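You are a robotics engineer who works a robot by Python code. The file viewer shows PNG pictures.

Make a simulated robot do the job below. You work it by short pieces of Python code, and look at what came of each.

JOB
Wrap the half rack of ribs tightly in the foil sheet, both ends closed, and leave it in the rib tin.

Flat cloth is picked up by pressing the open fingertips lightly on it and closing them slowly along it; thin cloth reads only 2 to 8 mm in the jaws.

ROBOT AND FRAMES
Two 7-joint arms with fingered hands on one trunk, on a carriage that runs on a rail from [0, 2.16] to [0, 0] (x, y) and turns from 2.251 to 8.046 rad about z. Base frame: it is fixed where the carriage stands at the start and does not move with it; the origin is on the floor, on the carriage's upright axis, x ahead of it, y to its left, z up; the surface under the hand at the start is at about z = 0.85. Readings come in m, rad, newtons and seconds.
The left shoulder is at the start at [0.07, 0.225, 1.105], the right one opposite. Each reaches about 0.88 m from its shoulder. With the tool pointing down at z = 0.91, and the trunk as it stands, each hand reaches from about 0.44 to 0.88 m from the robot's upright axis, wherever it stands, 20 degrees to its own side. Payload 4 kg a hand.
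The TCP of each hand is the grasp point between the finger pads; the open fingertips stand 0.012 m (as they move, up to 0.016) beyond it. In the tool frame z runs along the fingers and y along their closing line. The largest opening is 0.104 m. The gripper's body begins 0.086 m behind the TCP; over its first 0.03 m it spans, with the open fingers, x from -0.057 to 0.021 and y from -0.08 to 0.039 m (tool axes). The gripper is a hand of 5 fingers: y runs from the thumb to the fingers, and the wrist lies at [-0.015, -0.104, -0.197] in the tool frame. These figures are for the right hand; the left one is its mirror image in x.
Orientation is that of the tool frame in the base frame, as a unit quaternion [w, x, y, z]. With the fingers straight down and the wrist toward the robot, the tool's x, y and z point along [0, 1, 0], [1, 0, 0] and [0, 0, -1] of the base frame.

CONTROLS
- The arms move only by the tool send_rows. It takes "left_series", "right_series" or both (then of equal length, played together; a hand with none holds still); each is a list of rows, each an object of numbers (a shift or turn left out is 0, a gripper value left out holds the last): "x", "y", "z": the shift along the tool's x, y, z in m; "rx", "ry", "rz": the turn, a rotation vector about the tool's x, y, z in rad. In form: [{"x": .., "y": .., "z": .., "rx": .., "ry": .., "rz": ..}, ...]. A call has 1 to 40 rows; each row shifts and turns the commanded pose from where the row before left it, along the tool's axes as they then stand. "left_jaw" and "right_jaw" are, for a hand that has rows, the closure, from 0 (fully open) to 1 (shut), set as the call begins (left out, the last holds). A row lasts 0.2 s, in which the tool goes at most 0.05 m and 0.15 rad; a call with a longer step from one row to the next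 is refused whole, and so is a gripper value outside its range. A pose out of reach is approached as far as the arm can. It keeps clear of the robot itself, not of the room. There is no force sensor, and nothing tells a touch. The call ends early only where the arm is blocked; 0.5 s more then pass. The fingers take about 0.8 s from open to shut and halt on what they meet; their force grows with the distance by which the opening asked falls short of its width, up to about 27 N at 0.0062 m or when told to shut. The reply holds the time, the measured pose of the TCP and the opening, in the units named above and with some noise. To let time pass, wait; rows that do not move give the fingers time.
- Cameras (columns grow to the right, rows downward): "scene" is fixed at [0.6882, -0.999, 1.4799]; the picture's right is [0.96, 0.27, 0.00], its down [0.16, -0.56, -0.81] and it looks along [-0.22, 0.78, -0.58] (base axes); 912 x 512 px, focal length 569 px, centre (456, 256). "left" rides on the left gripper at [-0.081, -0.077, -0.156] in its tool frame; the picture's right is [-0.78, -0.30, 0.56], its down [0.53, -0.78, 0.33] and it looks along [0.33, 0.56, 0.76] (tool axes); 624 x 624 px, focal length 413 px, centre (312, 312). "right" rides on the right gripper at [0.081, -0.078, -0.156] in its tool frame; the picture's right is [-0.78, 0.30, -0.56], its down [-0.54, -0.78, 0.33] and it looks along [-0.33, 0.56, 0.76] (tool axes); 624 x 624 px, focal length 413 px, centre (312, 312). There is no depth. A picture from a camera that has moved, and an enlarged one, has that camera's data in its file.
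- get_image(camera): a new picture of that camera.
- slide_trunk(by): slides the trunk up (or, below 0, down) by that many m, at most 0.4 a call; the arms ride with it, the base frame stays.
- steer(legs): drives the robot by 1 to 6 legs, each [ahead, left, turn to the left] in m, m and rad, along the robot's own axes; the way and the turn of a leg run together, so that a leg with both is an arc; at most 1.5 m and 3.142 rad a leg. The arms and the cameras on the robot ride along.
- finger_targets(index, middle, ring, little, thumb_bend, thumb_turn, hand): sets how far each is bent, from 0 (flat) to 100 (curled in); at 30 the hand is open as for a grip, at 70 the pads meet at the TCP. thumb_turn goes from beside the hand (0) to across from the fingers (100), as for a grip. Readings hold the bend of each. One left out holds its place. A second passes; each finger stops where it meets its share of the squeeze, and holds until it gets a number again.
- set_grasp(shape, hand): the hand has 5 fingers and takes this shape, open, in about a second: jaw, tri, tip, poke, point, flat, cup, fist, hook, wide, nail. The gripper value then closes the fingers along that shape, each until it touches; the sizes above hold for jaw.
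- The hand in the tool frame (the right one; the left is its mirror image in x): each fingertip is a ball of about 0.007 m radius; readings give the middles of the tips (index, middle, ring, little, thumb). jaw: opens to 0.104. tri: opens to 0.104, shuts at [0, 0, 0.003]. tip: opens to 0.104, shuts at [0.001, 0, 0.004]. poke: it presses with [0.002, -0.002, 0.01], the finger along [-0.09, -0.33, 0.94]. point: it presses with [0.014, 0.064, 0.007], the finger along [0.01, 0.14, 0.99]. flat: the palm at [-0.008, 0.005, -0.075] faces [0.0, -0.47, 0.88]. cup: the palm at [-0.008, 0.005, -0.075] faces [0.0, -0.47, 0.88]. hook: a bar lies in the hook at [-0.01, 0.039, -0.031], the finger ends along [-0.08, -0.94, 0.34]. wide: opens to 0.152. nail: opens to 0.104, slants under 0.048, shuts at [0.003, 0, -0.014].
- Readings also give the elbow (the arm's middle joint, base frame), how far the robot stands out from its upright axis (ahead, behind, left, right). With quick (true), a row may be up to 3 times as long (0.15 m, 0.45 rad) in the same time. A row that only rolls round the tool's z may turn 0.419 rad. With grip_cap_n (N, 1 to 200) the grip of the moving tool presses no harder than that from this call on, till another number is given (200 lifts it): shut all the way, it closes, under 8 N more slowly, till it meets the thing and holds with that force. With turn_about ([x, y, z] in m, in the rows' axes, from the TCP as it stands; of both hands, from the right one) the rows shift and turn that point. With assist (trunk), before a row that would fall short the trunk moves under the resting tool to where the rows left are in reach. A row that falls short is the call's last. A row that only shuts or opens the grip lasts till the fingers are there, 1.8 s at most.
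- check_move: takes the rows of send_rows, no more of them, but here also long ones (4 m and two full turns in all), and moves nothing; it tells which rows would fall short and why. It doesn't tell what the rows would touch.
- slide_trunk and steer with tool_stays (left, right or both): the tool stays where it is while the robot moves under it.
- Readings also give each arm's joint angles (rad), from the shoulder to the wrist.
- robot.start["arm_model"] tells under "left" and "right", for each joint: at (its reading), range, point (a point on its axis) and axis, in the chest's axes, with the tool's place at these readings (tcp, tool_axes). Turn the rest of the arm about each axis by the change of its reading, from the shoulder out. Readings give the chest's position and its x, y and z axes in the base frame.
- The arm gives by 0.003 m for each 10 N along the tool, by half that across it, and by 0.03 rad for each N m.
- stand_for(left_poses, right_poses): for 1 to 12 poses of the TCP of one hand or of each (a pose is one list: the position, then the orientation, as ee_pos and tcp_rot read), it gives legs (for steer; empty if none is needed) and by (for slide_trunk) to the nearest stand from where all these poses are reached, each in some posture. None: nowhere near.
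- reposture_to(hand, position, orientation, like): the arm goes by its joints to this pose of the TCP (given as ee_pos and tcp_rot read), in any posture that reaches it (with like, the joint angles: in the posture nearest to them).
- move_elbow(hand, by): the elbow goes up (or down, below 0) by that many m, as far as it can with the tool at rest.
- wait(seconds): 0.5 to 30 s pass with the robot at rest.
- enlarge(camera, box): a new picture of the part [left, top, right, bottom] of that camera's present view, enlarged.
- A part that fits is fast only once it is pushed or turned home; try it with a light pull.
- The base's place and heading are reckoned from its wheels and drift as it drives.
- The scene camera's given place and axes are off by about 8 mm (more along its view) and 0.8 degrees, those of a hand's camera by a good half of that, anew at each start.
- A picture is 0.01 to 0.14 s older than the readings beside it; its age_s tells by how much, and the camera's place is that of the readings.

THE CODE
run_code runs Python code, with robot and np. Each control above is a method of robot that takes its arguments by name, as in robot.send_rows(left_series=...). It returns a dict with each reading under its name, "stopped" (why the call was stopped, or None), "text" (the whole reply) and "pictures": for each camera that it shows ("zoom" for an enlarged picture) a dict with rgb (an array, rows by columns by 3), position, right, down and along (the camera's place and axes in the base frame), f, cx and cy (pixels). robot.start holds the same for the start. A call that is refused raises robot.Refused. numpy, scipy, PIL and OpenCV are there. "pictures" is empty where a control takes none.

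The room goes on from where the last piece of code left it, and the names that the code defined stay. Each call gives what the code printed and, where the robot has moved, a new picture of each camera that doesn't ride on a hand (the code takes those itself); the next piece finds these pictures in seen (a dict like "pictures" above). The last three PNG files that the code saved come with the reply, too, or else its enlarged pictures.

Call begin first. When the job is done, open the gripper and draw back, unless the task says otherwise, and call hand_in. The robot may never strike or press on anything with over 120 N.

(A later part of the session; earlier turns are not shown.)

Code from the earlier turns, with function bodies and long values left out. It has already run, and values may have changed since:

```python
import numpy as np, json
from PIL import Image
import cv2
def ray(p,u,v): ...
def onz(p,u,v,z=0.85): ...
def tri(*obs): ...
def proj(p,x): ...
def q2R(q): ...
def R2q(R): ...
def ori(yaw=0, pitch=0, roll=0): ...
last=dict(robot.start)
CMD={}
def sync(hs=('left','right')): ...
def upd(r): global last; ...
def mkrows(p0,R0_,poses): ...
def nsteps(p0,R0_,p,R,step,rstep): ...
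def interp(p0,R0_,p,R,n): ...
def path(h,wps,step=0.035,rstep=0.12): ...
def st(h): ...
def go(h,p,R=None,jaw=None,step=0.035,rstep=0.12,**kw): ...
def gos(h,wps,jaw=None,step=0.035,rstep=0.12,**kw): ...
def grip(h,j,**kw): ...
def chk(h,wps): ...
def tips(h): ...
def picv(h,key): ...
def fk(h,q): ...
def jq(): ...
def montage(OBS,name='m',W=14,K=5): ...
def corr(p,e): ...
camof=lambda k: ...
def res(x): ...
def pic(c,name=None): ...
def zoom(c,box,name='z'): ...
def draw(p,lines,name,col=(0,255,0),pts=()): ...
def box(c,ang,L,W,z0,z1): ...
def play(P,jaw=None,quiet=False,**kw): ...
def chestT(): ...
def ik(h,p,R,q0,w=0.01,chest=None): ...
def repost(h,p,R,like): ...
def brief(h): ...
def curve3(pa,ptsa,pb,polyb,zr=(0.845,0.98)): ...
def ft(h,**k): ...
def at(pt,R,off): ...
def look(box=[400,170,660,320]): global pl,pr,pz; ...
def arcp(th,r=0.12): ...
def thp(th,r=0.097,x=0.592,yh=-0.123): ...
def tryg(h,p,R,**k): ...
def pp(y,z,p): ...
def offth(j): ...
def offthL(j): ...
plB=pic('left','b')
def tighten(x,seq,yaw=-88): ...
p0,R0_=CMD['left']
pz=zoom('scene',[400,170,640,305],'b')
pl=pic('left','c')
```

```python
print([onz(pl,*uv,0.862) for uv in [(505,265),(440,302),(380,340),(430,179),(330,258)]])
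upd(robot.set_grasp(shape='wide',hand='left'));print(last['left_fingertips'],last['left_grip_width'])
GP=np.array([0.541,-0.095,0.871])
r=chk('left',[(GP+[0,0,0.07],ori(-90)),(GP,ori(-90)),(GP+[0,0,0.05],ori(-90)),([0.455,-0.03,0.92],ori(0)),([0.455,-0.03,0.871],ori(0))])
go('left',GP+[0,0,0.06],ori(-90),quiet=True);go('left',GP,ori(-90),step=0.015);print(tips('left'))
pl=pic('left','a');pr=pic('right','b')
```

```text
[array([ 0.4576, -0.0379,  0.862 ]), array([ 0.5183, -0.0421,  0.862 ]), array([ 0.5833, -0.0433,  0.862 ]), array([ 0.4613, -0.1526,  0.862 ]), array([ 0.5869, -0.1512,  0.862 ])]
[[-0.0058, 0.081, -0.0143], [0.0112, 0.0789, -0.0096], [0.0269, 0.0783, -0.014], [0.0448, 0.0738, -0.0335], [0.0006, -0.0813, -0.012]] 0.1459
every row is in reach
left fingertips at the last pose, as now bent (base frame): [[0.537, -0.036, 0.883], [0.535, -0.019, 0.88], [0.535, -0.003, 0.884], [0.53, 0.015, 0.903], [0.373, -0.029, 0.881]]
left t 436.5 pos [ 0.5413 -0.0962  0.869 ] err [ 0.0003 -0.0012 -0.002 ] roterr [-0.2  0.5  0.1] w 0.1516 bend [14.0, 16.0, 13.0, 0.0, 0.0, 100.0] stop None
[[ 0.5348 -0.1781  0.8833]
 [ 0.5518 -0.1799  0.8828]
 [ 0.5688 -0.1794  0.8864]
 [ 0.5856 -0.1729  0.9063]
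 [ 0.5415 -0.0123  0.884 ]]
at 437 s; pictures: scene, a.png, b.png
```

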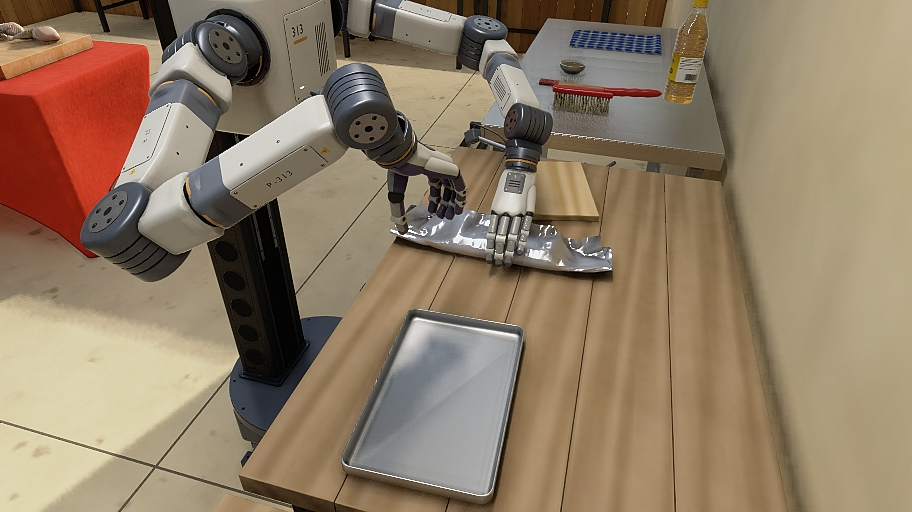

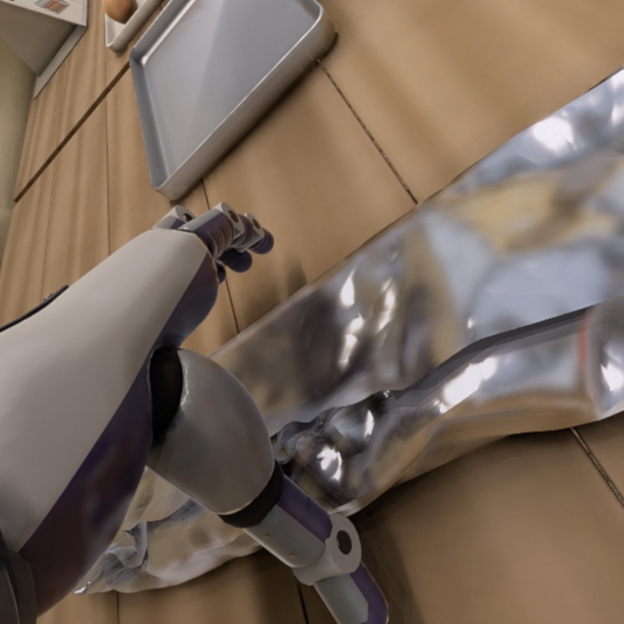

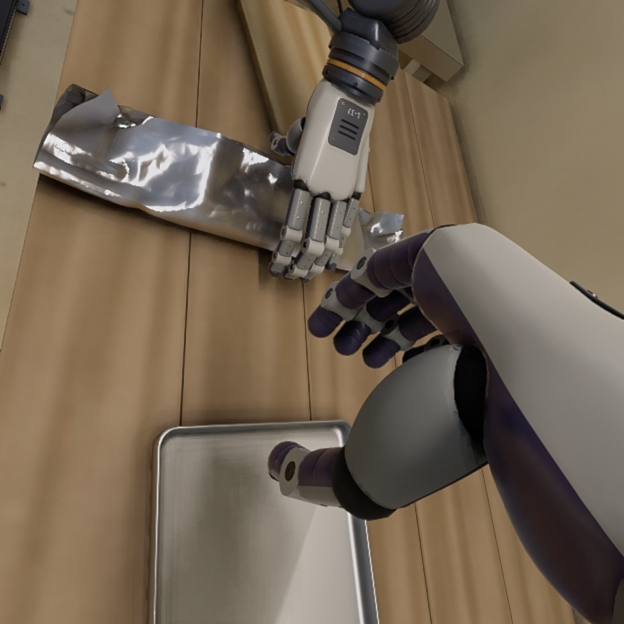

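```python
grip('left',0.27);print(tips('left'))
zt=tips('left')[[0,1,4],2].mean();dz=0.8675-zt
GP=CMD['left'][0]+[0,0,dz];go('left',GP,ori(-90),step=0.006,quiet=True);print(tips('left'))
grip('left',1.0,grip_cap_n=14);print(tips('left'))
pl=pic('left','a');pr=pic('right','b')
```

```text
left t 438.1 pos [ 0.5414 -0.0962  0.8691] err [ 0.0004 -0.0012 -0.0019] roterr [-0.1  0.5  0.1] w 0.1129 bend [30.0, 28.0, 27.0, 28.0, 38.0, 97.0] stop None
[[ 0.5362 -0.1588  0.8684]
 [ 0.5521 -0.1591  0.8679]
 [ 0.5684 -0.1597  0.8708]
 [ 0.5839 -0.1546  0.8897]
 [ 0.5417 -0.0333  0.8694]]
[[ 0.5355 -0.1576  0.8671]
 [ 0.5514 -0.1579  0.8666]
 [ 0.5677 -0.1584  0.8696]
 [ 0.5822 -0.1497  0.8865]
 [ 0.5408 -0.0319  0.867 ]]
left t 440.0 pos [ 0.5407 -0.0954  0.8672] err [-0.0003 -0.0004 -0.0027] roterr [-0.1  0.5  0.1] w 0.0844 bend [39.0, 39.0, 40.0, 39.0, 36.0, 98.0] stop None
[[ 0.5348 -0.1421  0.8633]
 [ 0.5511 -0.1426  0.864 ]
 [ 0.5673 -0.1422  0.8679]
 [ 0.5839 -0.1444  0.8826]
 [ 0.5414 -0.0414  0.8644]]
at 441 s; pictures: scene, a.png, b.png
```

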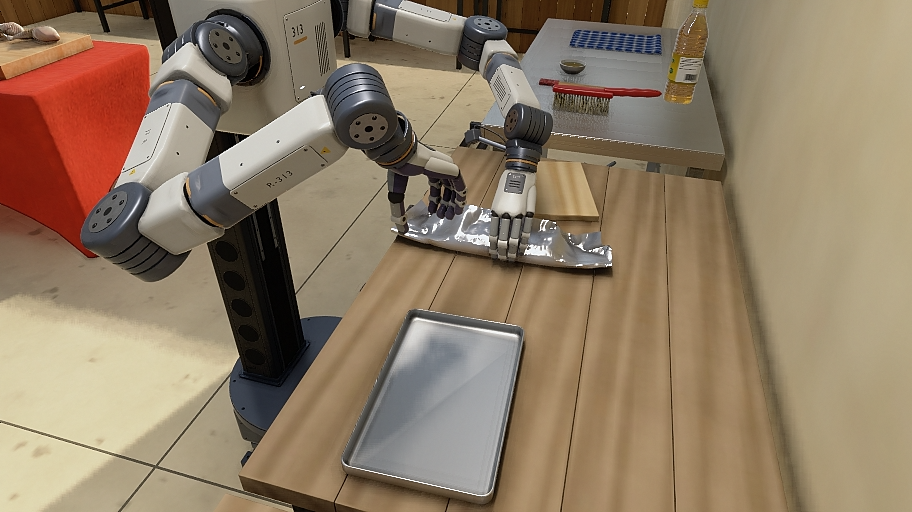

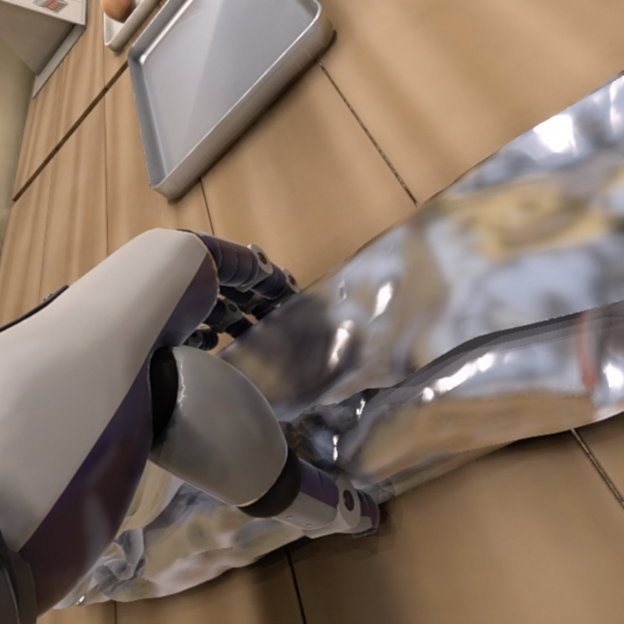

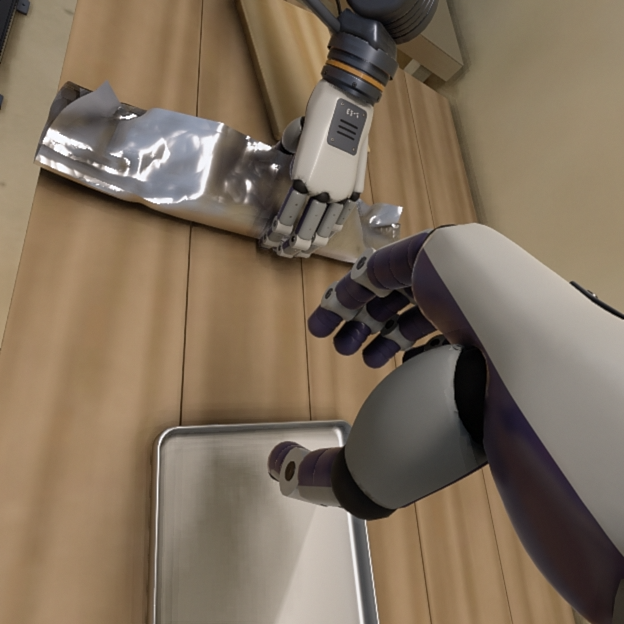

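```python
go('left',GP+[0,0,0.038],ori(-90),step=0.008)
pz=zoom('scene',[370,150,650,310],'a')
gos('left',[([0.50,-0.07,0.91],ori(-50)),([0.455,-0.03,0.91],ori(0))],step=0.015,rstep=0.09)
pz=zoom('scene',[340,130,640,330],'b');pr=pic('right','c');jq()
```

```text
left t 445.9 pos [ 0.5411 -0.0956  0.9062] err [ 0.0001 -0.0006 -0.0017] roterr [-0.1  0.5  0. ] w 0.0819 bend [40.0, 40.0, 42.0, 47.0, 36.0, 98.0] stop None
left t 450.2 pos [ 0.4557 -0.0306  0.9078] err [ 0.0007 -0.0006 -0.0022] roterr [-0.5 -0.3 -0.2] w 0.0821 bend [41.0, 40.0, 42.0, 47.0, 36.0, 98.0] stop None
left [1.419, 0.278, -1.735, 2.042, 0.707, -1.609, 1.82] elbow [0.3998, 0.3012, 1.1464]
right [0.597, 1.14, -0.18, 1.89, 1.747, -1.583, -0.593] elbow [0.1667, -0.532, 1.0912]
chest [0.0, 0.0, 1.1987] [-0.0005, -0.0031, -0.006]
at 450 s; pictures: scene, a.png, b.png, c.png
```

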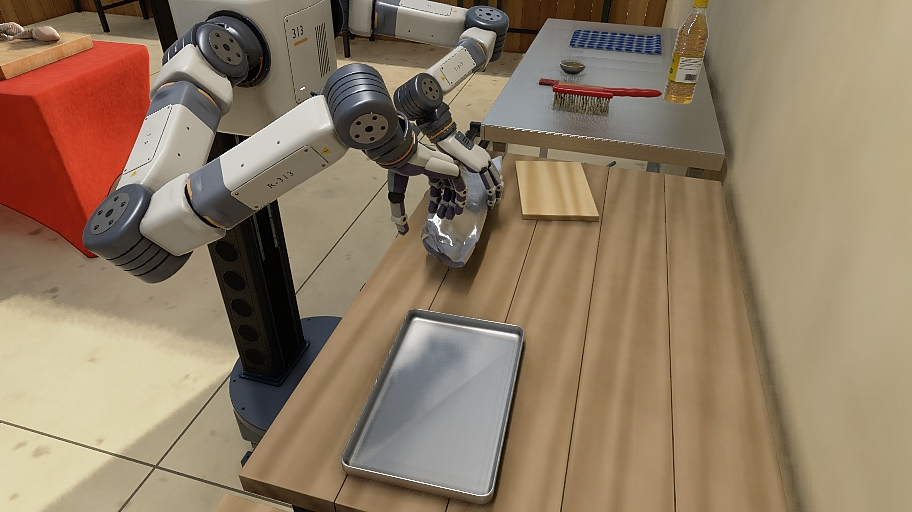

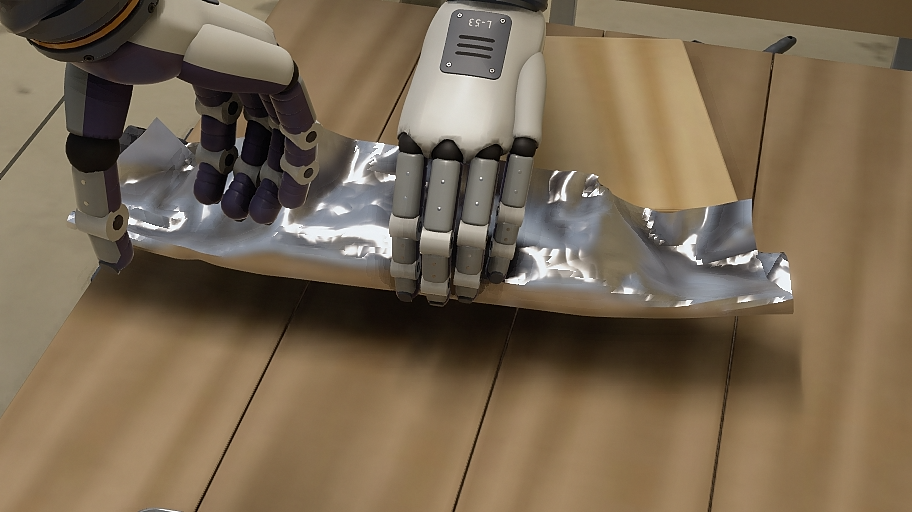

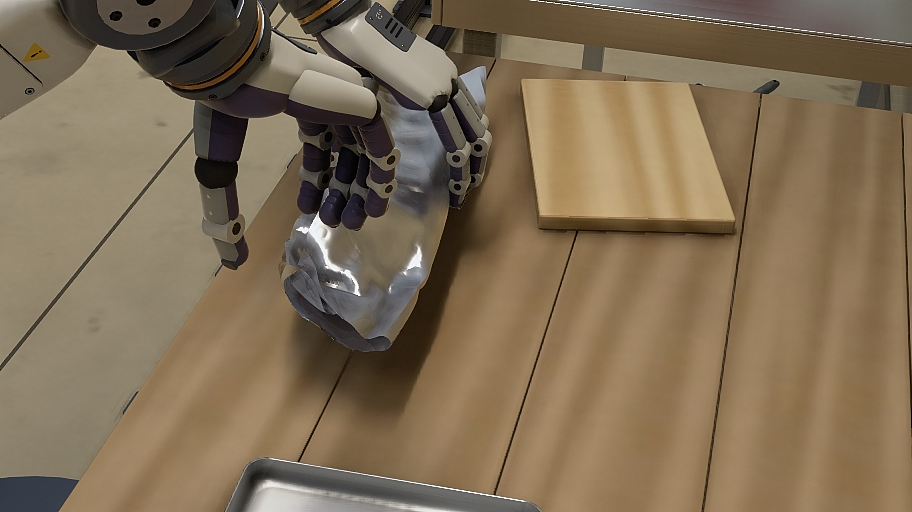

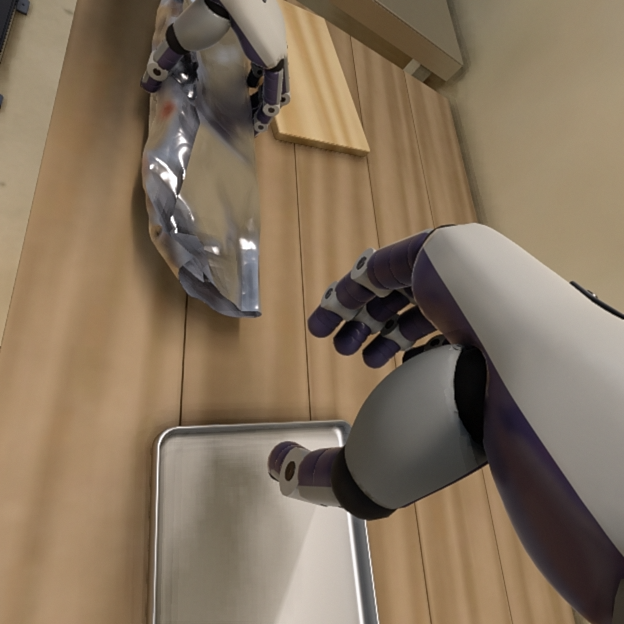

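```python
go('left',[0.455,-0.03,0.870],ori(0),step=0.007)
grip('left',0.15)
go('left',[0.455,-0.03,0.905],ori(0),step=0.01,quiet=True)
pz=zoom('scene',[340,130,640,330],'a')
gos('left',[([0.455,-0.03,0.95],ori(0)),([0.52,0.24,1.03],ori(-60,0))],quiet=True)
upd(robot.set_grasp(shape='jaw',hand='left'))
go('right',[0.52,-0.27,1.05],ori(75,5),quiet=True)
pl=pic('left','b');pr=pic('right','c')
```

```text
left t 452.0 pos [ 0.4558 -0.0319  0.8705] err [ 0.0008 -0.0019  0.0005] roterr [-0.8 -0.2 -0.2] w 0.0813 bend [41.0, 41.0, 42.0, 47.0, 36.0, 98.0] stop None
left t 453.1 pos [ 0.4561 -0.0309  0.8665] err [ 0.0011 -0.0009 -0.0035] roterr [-0.5 -0.3 -0.2] w 0.1307 bend [23.0, 23.0, 22.0, 14.0, 0.0, 100.0] stop None
at 459 s; pictures: scene, a.png, b.png, c.png
```

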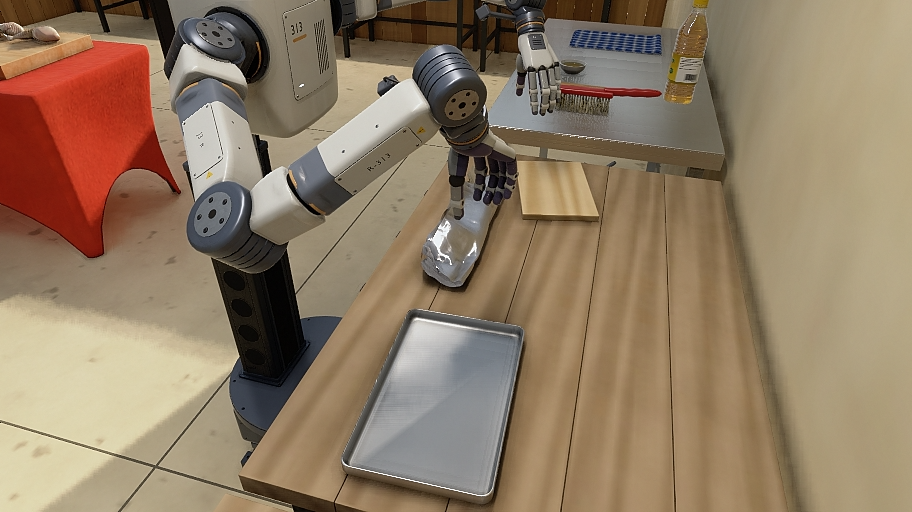

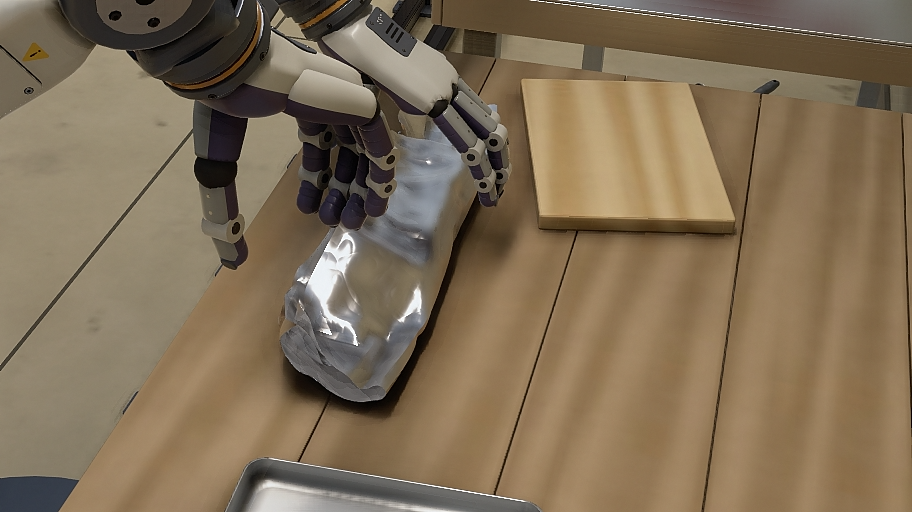

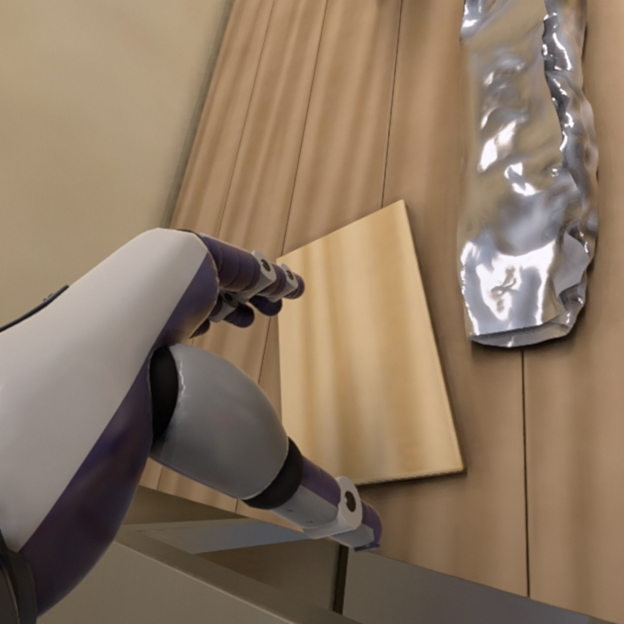

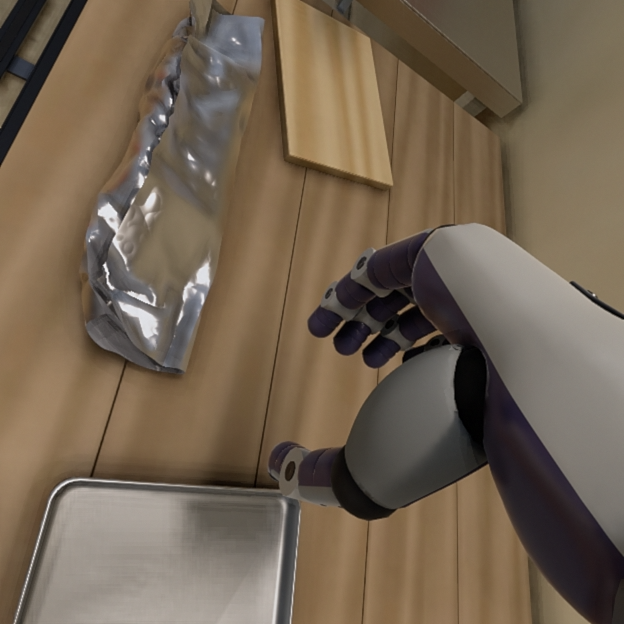

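```python
def rect(p,z,xr=(0.34,0.60),yr=(-0.30,0.24),s=1700):
    # image up = +x, image right = -y
    xs=np.arange(xr[1],xr[0],-1/s);ys=np.arange(yr[1],yr[0],-1/s)
    Xg,Yg=np.meshgrid(xs,ys,indexing='ij');D=np.stack([Xg,Yg,np.full_like(Xg,z)],-1)-p['position']
    zz=D@p['along'];u=p['cx']+p['f']*(D@p['right'])/zz-0.5;v=p['cy']+p['f']*(D@p['down'])/zz-0.5
    im=cv2.remap(np.ascontiguousarray(p['rgb']),u.astype(np.float32),v.astype(np.float32),cv2.INTER_CUBIC)
    for x in np.arange(np.ceil(xr[0]*20)/20,xr[1],0.05):
        for y in np.arange(np.ceil(yr[0]*20)/20,yr[1],0.05):
            cv2.drawMarker(im,(int((yr[1]-y)*s),int((xr[1]-x)*s)),(0,255,0),cv2.MARKER_CROSS,7,1)
        cv2.putText(im,'%.2f'%x,(0,int((xr[1]-x)*s)+4),0,0.4,(0,255,0),1)
    for y in np.arange(np.ceil(yr[0]*20)/20,yr[1],0.05): cv2.putText(im,'%.2f'%y,(int((yr[1]-y)*s)-15,12),0,0.4,(0,255,0),1)
    return im
Image.fromarray(np.vstack([rect(pl,0.868),rect(pr,0.868)])).save('a.png')
```

```text
at 459 s; pictures: a.png
```

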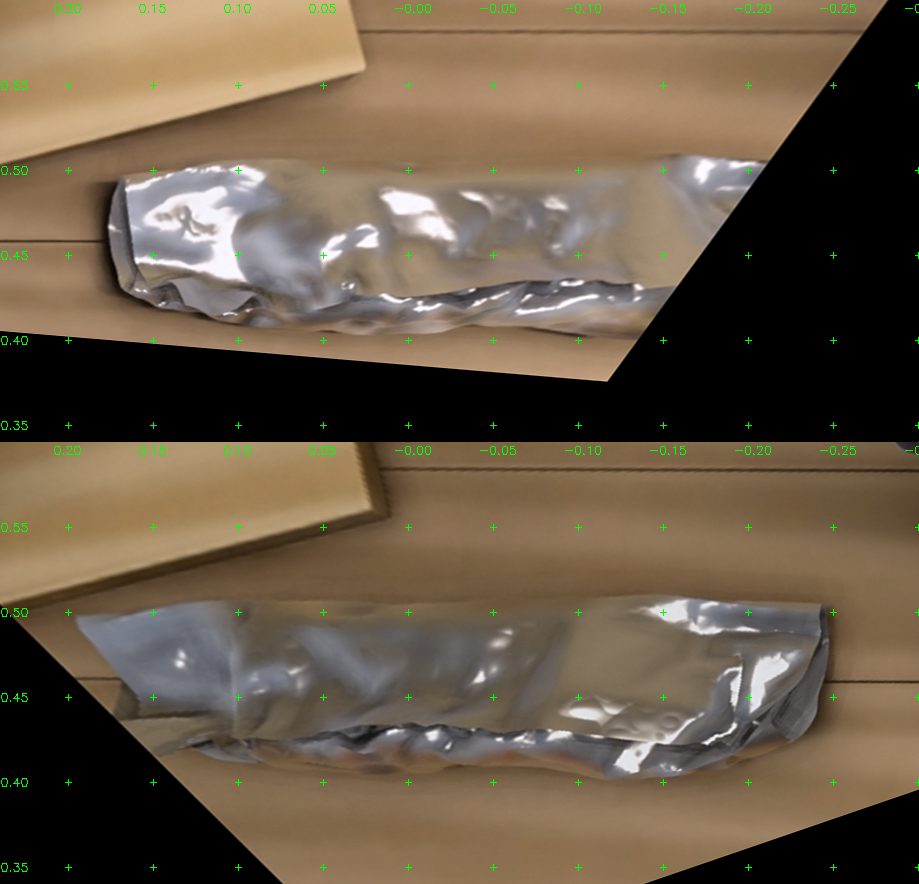

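```python
R0r=ori(0,0)
wps=[([0.47,-0.2,1.0],ori(30)),([0.455,-0.150,0.93],R0r),([0.455,-0.150,0.868],R0r)]
r=chk('right',wps)
gos('right',wps[:2],jaw=0.42,quiet=True)
go('right',[0.455,-0.149,0.88],R0r,step=0.008,quiet=True);brief('right')
go('right',[0.455,-0.149,0.869],R0r,step=0.005,quiet=True);brief('right')
pr=pic('right','a');pz=zoom('scene',[380,170,560,310],'b')
go('right',[0.455,-0.152,0.90],R0r,step=0.008,quiet=True)
pr=pic('right','c')
```

```text
every row is in reach
right fingertips at the last pose, as now bent (base frame): [[0.487, -0.147, 0.864], [0.487, -0.164, 0.864], [0.487, -0.181, 0.868], [0.489, -0.195, 0.88], [0.42, -0.153, 0.865]]
cmd [ 0.455 -0.149  0.88 ] err [-0.0016 -0.0033 -0.0002] rot [-0.   0.2  0. ] w 0.0589 tipz [0.8759 0.8758 0.8791 0.8917 0.8766] [47.0, 47.0, 47.0, 47.0, 47.0, 100.0]
cmd [ 0.455 -0.149  0.869] err [ 0.0005 -0.0032 -0.0007] rot [ 0.   0.2 -0. ] w 0.0597 tipz [0.8644 0.8643 0.8676 0.8802 0.8651] [47.0, 47.0, 47.0, 47.0, 47.0, 100.0]
at 467 s; pictures: scene, a.png, b.png, c.png
```

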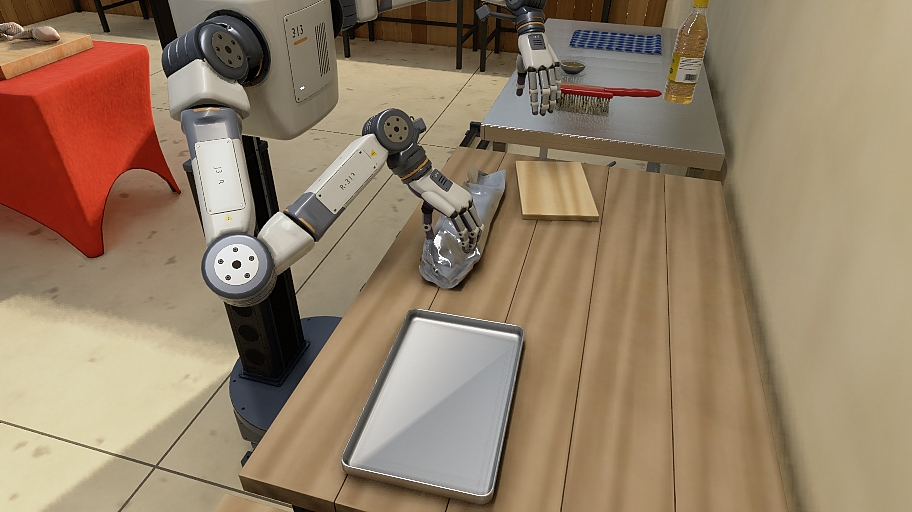

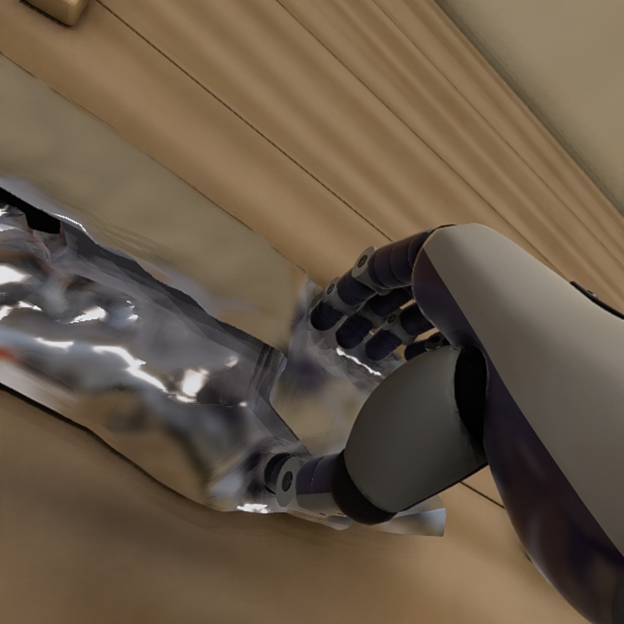

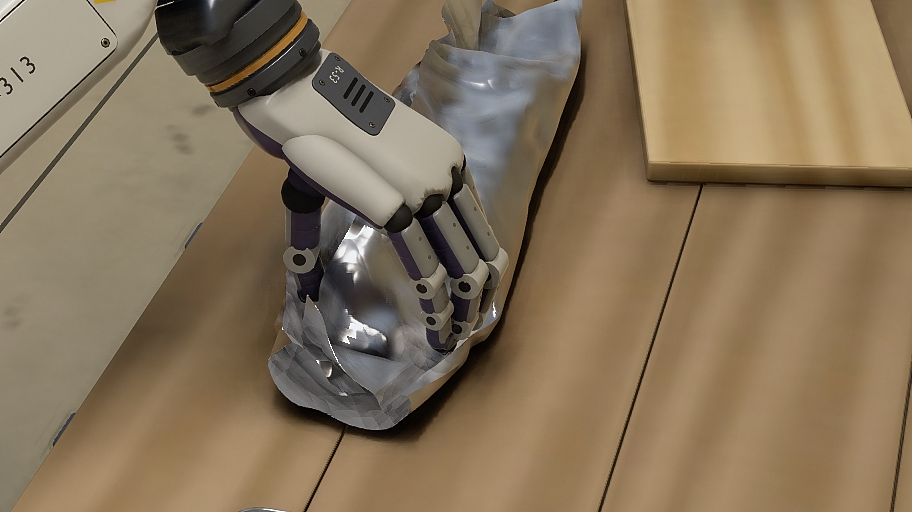

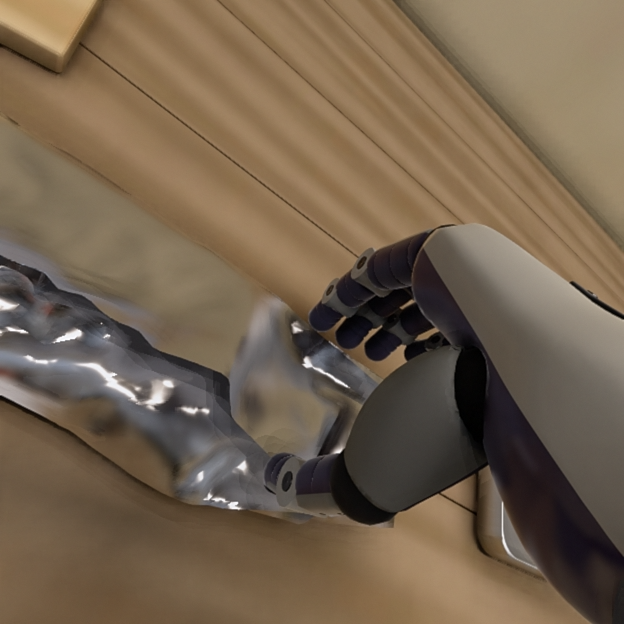

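```python
brief('left');brief('right')
```

```text
cmd [0.52 0.24 1.03] err [-0.0006  0.0005 -0.0036] rot [-0.6  0.3 -0. ] w 0.104 tipz [1.0237 1.0222 1.0262 1.0462 1.0243] [30.0, 30.0, 30.0, 30.0, 29.0, 97.0]
cmd [ 0.455 -0.152  0.9  ] err [-0.0004 -0.0034 -0.0006] rot [-0.   0.3  0. ] w 0.0604 tipz [0.8942 0.8953 0.8986 0.9112 0.8962] [47.0, 47.0, 47.0, 47.0, 47.0, 100.0]
at 467 s; pictures: none, as the robot has not moved
```

```python
look([330,150,690,352])
```

```text
at 467 s; pictures: left.png, right.png, z.png
```

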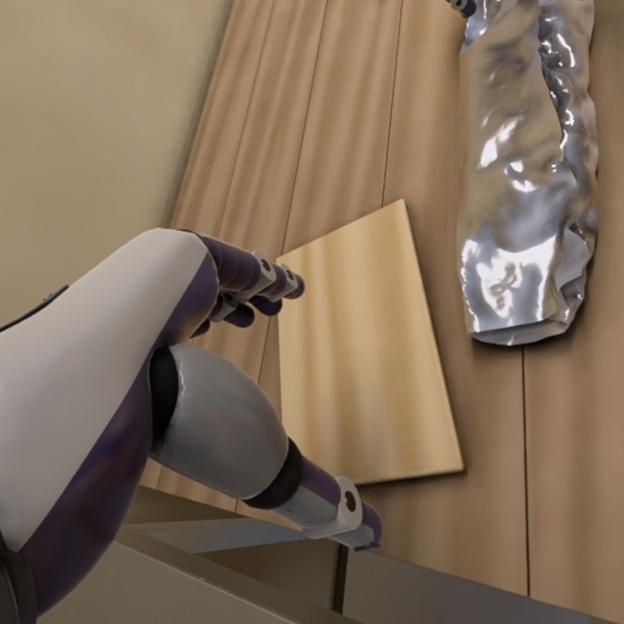

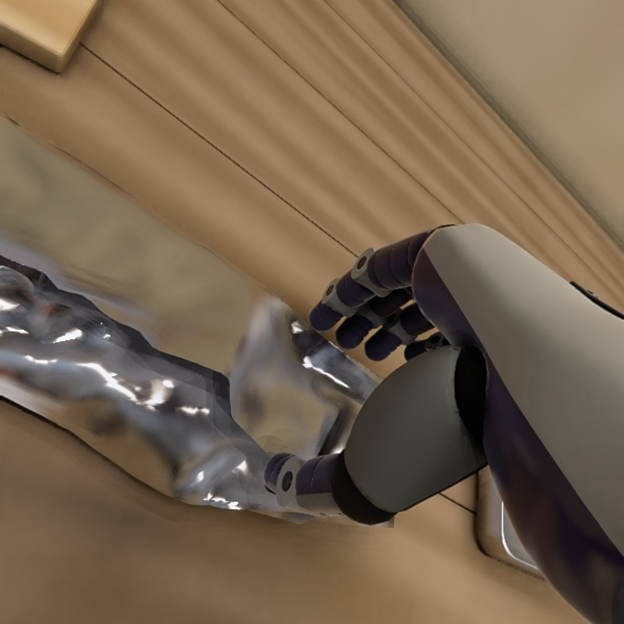

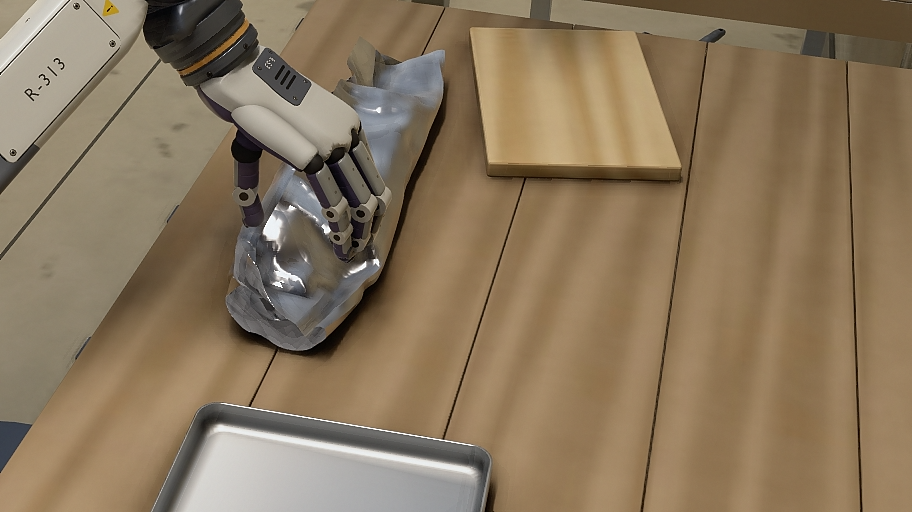

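```python
grip('right',0.8,quiet=True)
go('right',[0.455,-0.146,0.90],ori(0,0),quiet=True)
go('right',[0.455,-0.146,0.866],ori(0,0),step=0.008,quiet=True);brief('right')
go('right',[0.455,-0.146,0.905],ori(0,0),step=0.012,quiet=True);brief('right')
go('left',[0.455,0.097,0.96],ori(0,0),jaw=0.42,quiet=True);brief('left')
look([330,150,690,352])
```

```text
cmd [ 0.455 -0.146  0.866] err [-0.0024 -0.0036 -0.0009] rot [-0.   0.2  0. ] w 0.021 tipz [0.8607 0.8607 0.8656 0.877  0.8621] [62.0, 62.0, 62.0, 62.0, 62.0, 100.0]
cmd [ 0.455 -0.146  0.905] err [-0.0013 -0.0039  0.0014] rot [ 0.   0.3 -0. ] w 0.0212 tipz [0.902  0.9019 0.9068 0.9182 0.9034] [62.0, 62.0, 62.0, 62.0, 62.0, 100.0]
cmd [0.455 0.097 0.96 ] err [ 0.0002 -0.0005 -0.0019] rot [-0.8 -0.2 -0.1] w 0.0601 tipz [0.9548 0.9544 0.9587 0.9705 0.9539] [47.0, 46.0, 47.0, 47.0, 47.0, 99.0]
at 474 s; pictures: scene, left.png, right.png, z.png
```

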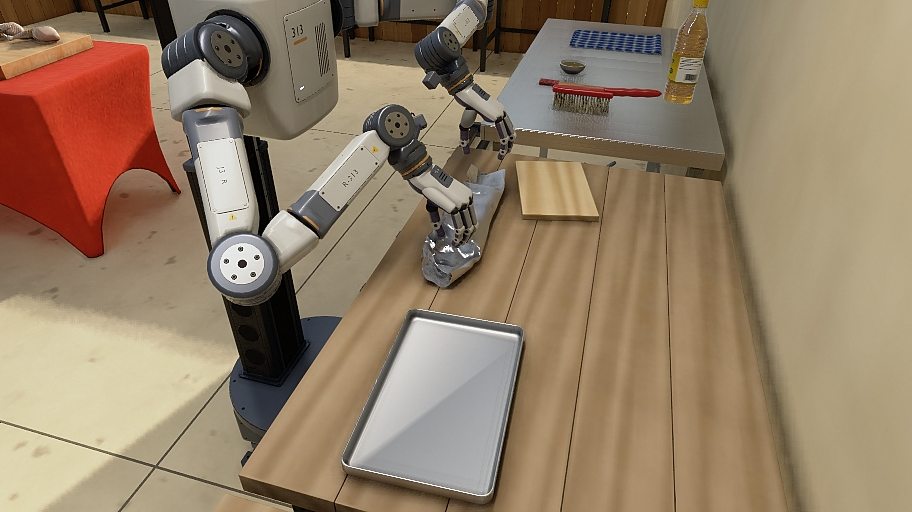

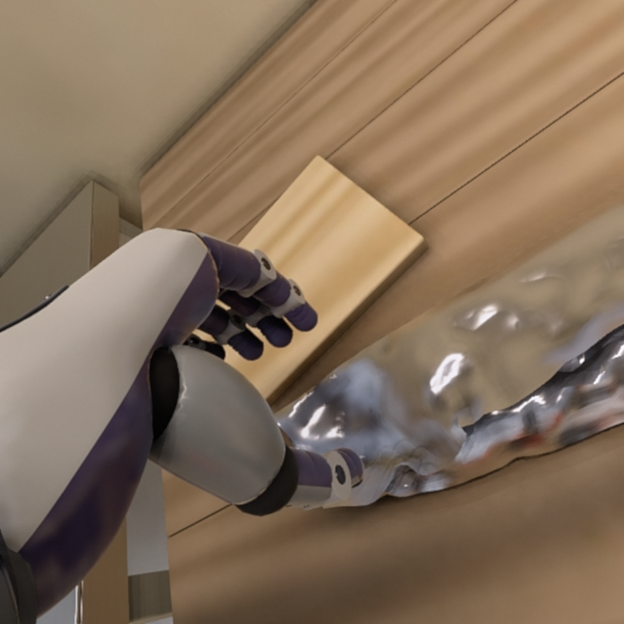

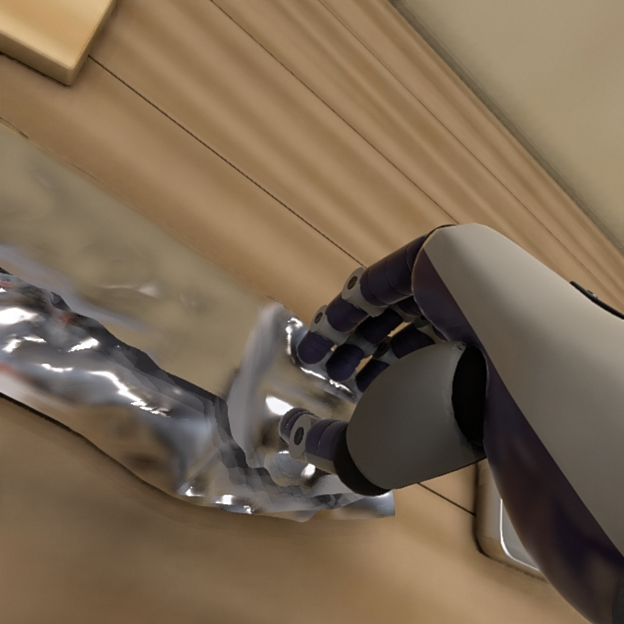

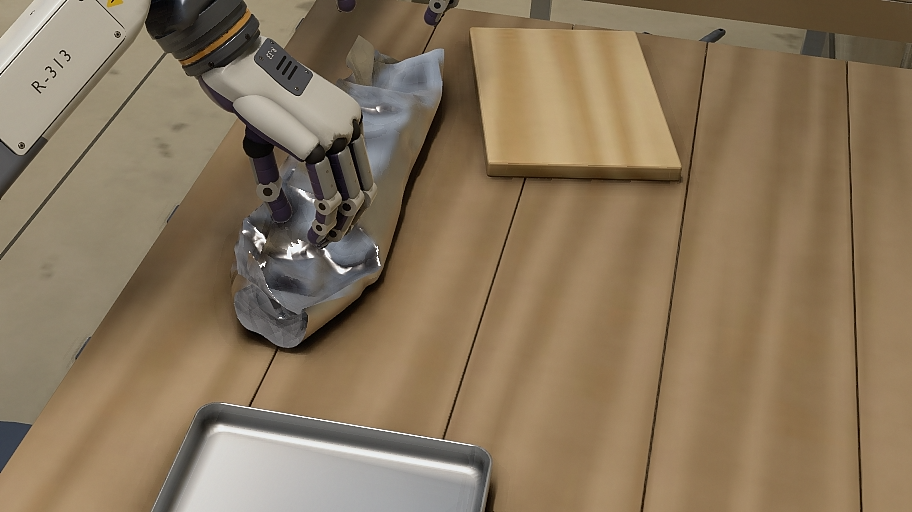

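```python
go('left',[0.455,0.098,0.915],ori(0,0),quiet=True)
go('left',[0.455,0.098,0.867],ori(0,0),step=0.008,quiet=True);brief('left')
pz=zoom('scene',[420,140,560,220],'z0')
go('left',[0.455,0.098,0.91],ori(0,0),step=0.012,quiet=True);brief('left')
pl=pic('left');pz=zoom('scene',[420,140,560,220])
```

```text
cmd [0.455 0.098 0.867] err [ 0.0002 -0.0001 -0.0033] rot [-0.6 -0.2  0.1] w 0.0603 tipz [0.8603 0.8598 0.8641 0.8759 0.8606] [47.0, 46.0, 47.0, 47.0, 47.0, 99.0]
cmd [0.455 0.098 0.91 ] err [ 0.0001  0.0006 -0.0045] rot [-0.6 -0.2  0.1] w 0.0617 tipz [0.9021 0.9016 0.9059 0.9177 0.9024] [47.0, 46.0, 47.0, 47.0, 46.0, 100.0]
at 478 s; pictures: scene, z0.png, left.png, z.png
```

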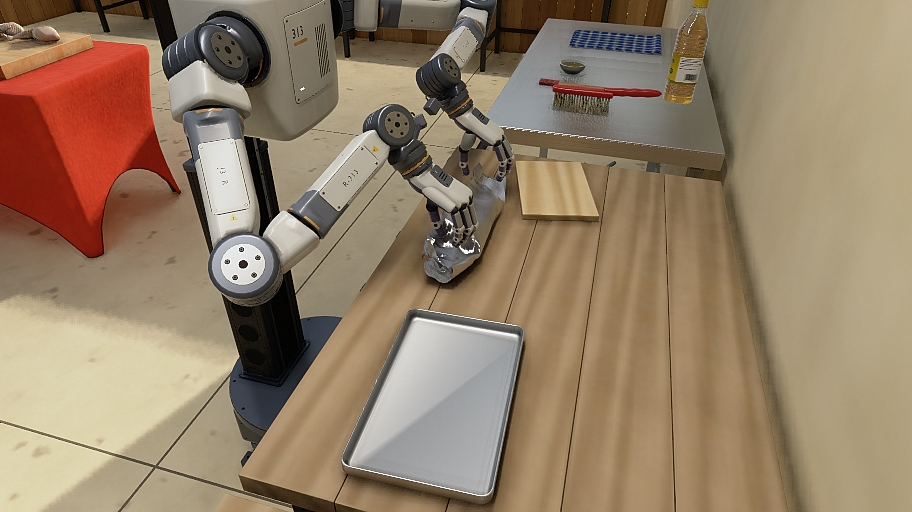

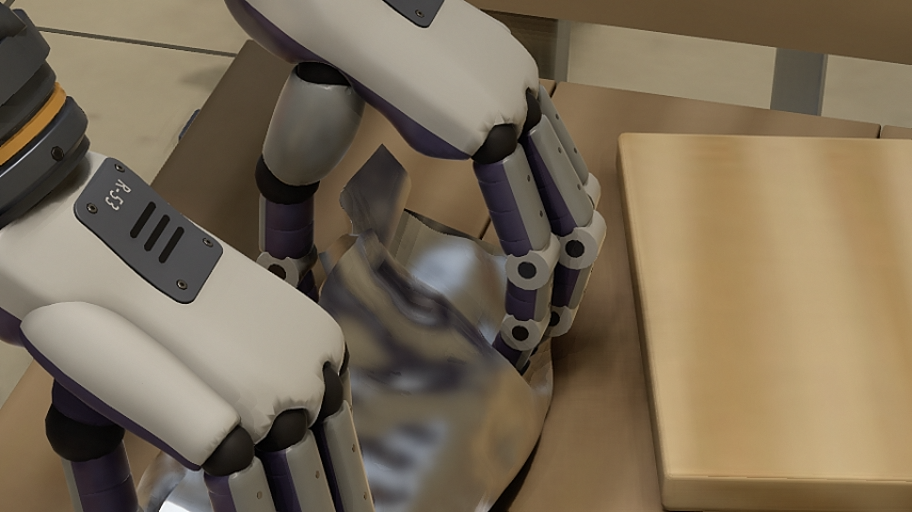

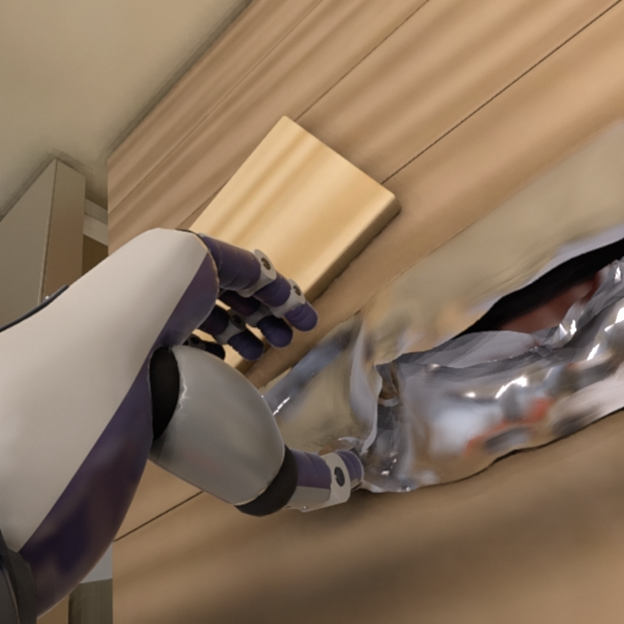

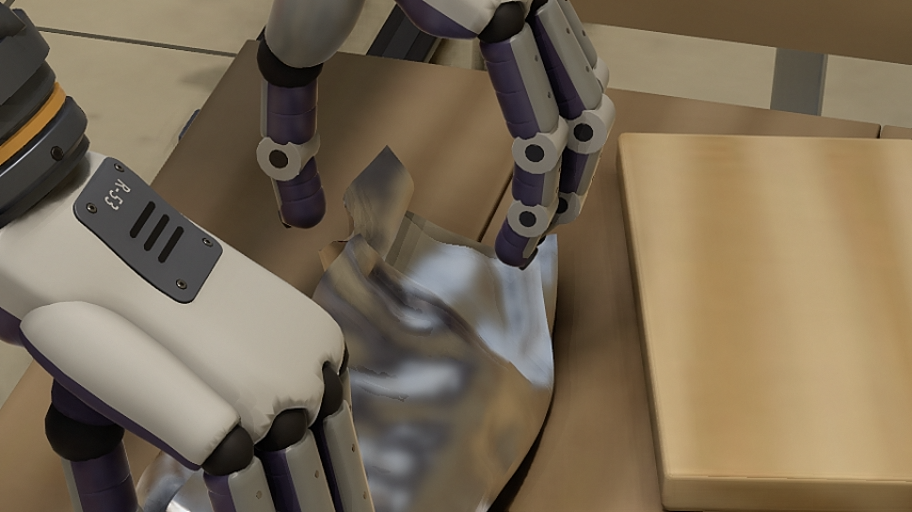

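```python
play({'left':path('left',[([0.455,0.10,0.96],ori(0,0))],0.02,0.12),'right':path('right',[([0.455,-0.146,0.96],ori(0,0))],0.02,0.12)},quiet=True)
play({'left':path('left',[([0.44,0.15,0.96],ori(0,0))],0.02,0.12),'right':path('right',[([0.44,-0.19,0.96],ori(0,0))],0.02,0.12)},quiet=True)
look([380,140,620,300])
```

```text
at 480 s; pictures: scene, left.png, right.png, z.png
```

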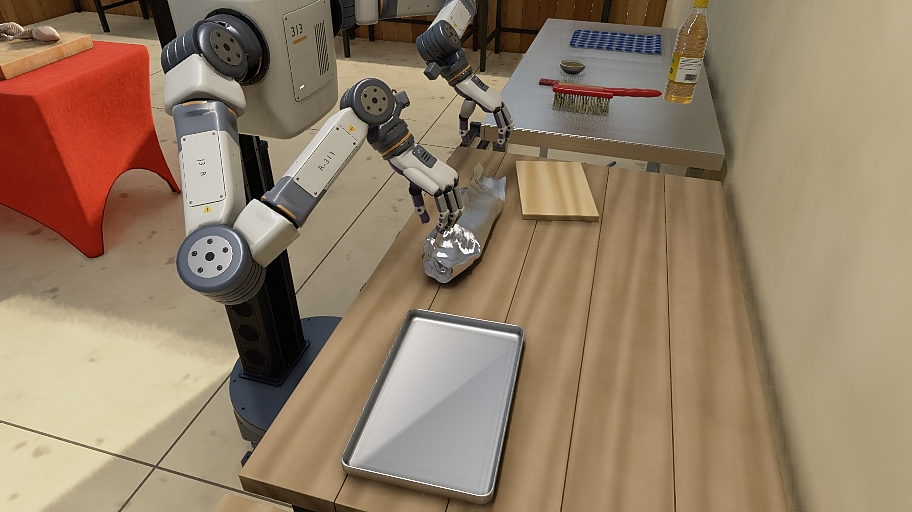

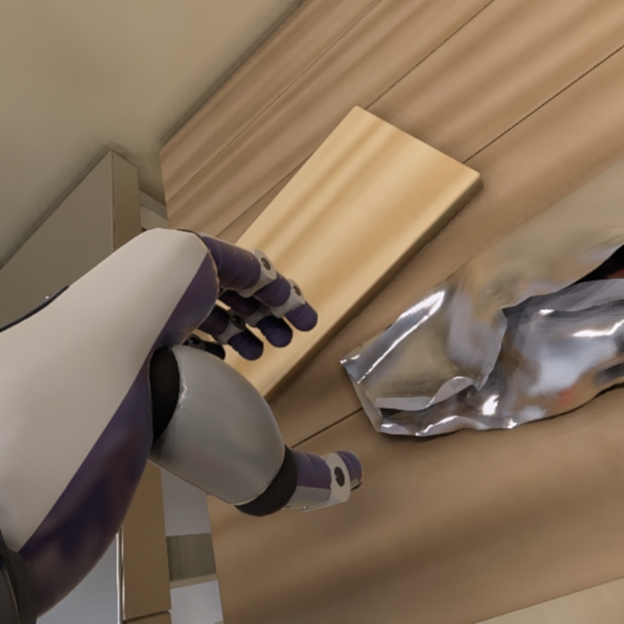

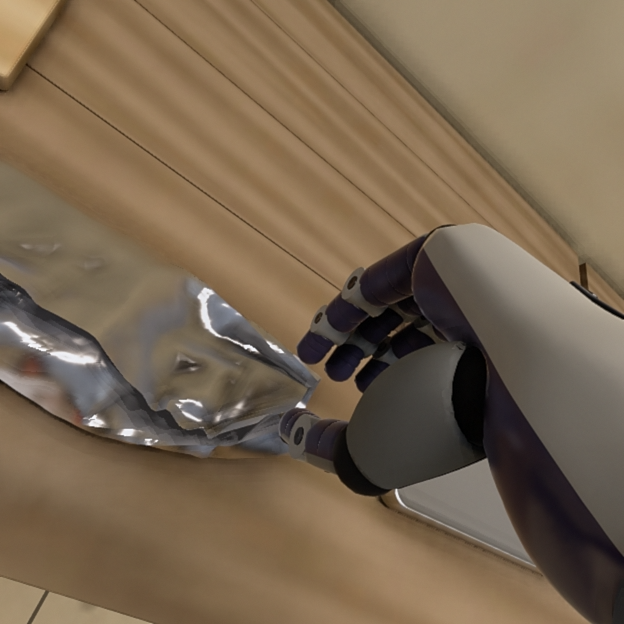

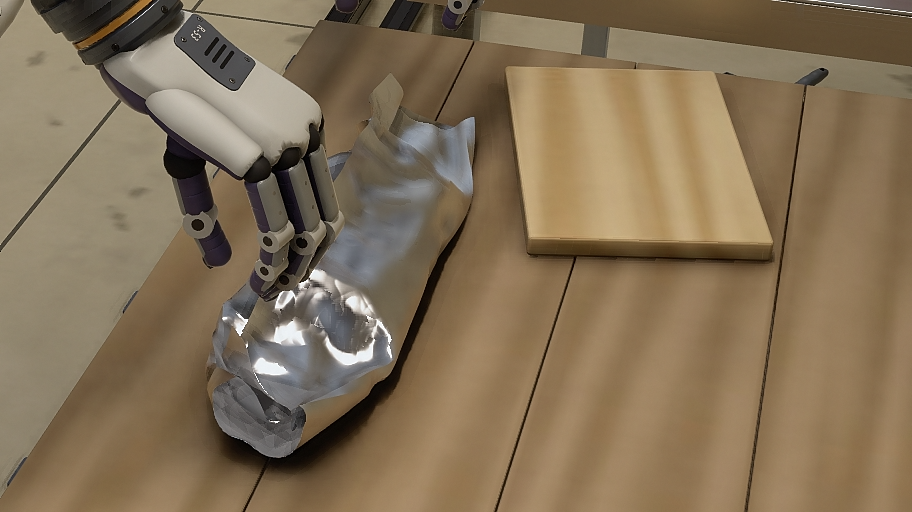

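```python
play({'left':path('left',[([0.52,0.17,1.0],ori(-50))],0.035,0.12),'right':path('right',[([0.52,-0.22,1.0],ori(50))],0.035,0.12)},quiet=True)
look([380,140,620,300])
a=rect(pl,0.895);b=rect(pr,0.895)
Image.fromarray(np.vstack([a,b])).save('rect.png')
```

```text
at 482 s; pictures: scene, right.png, z.png, rect.png
```

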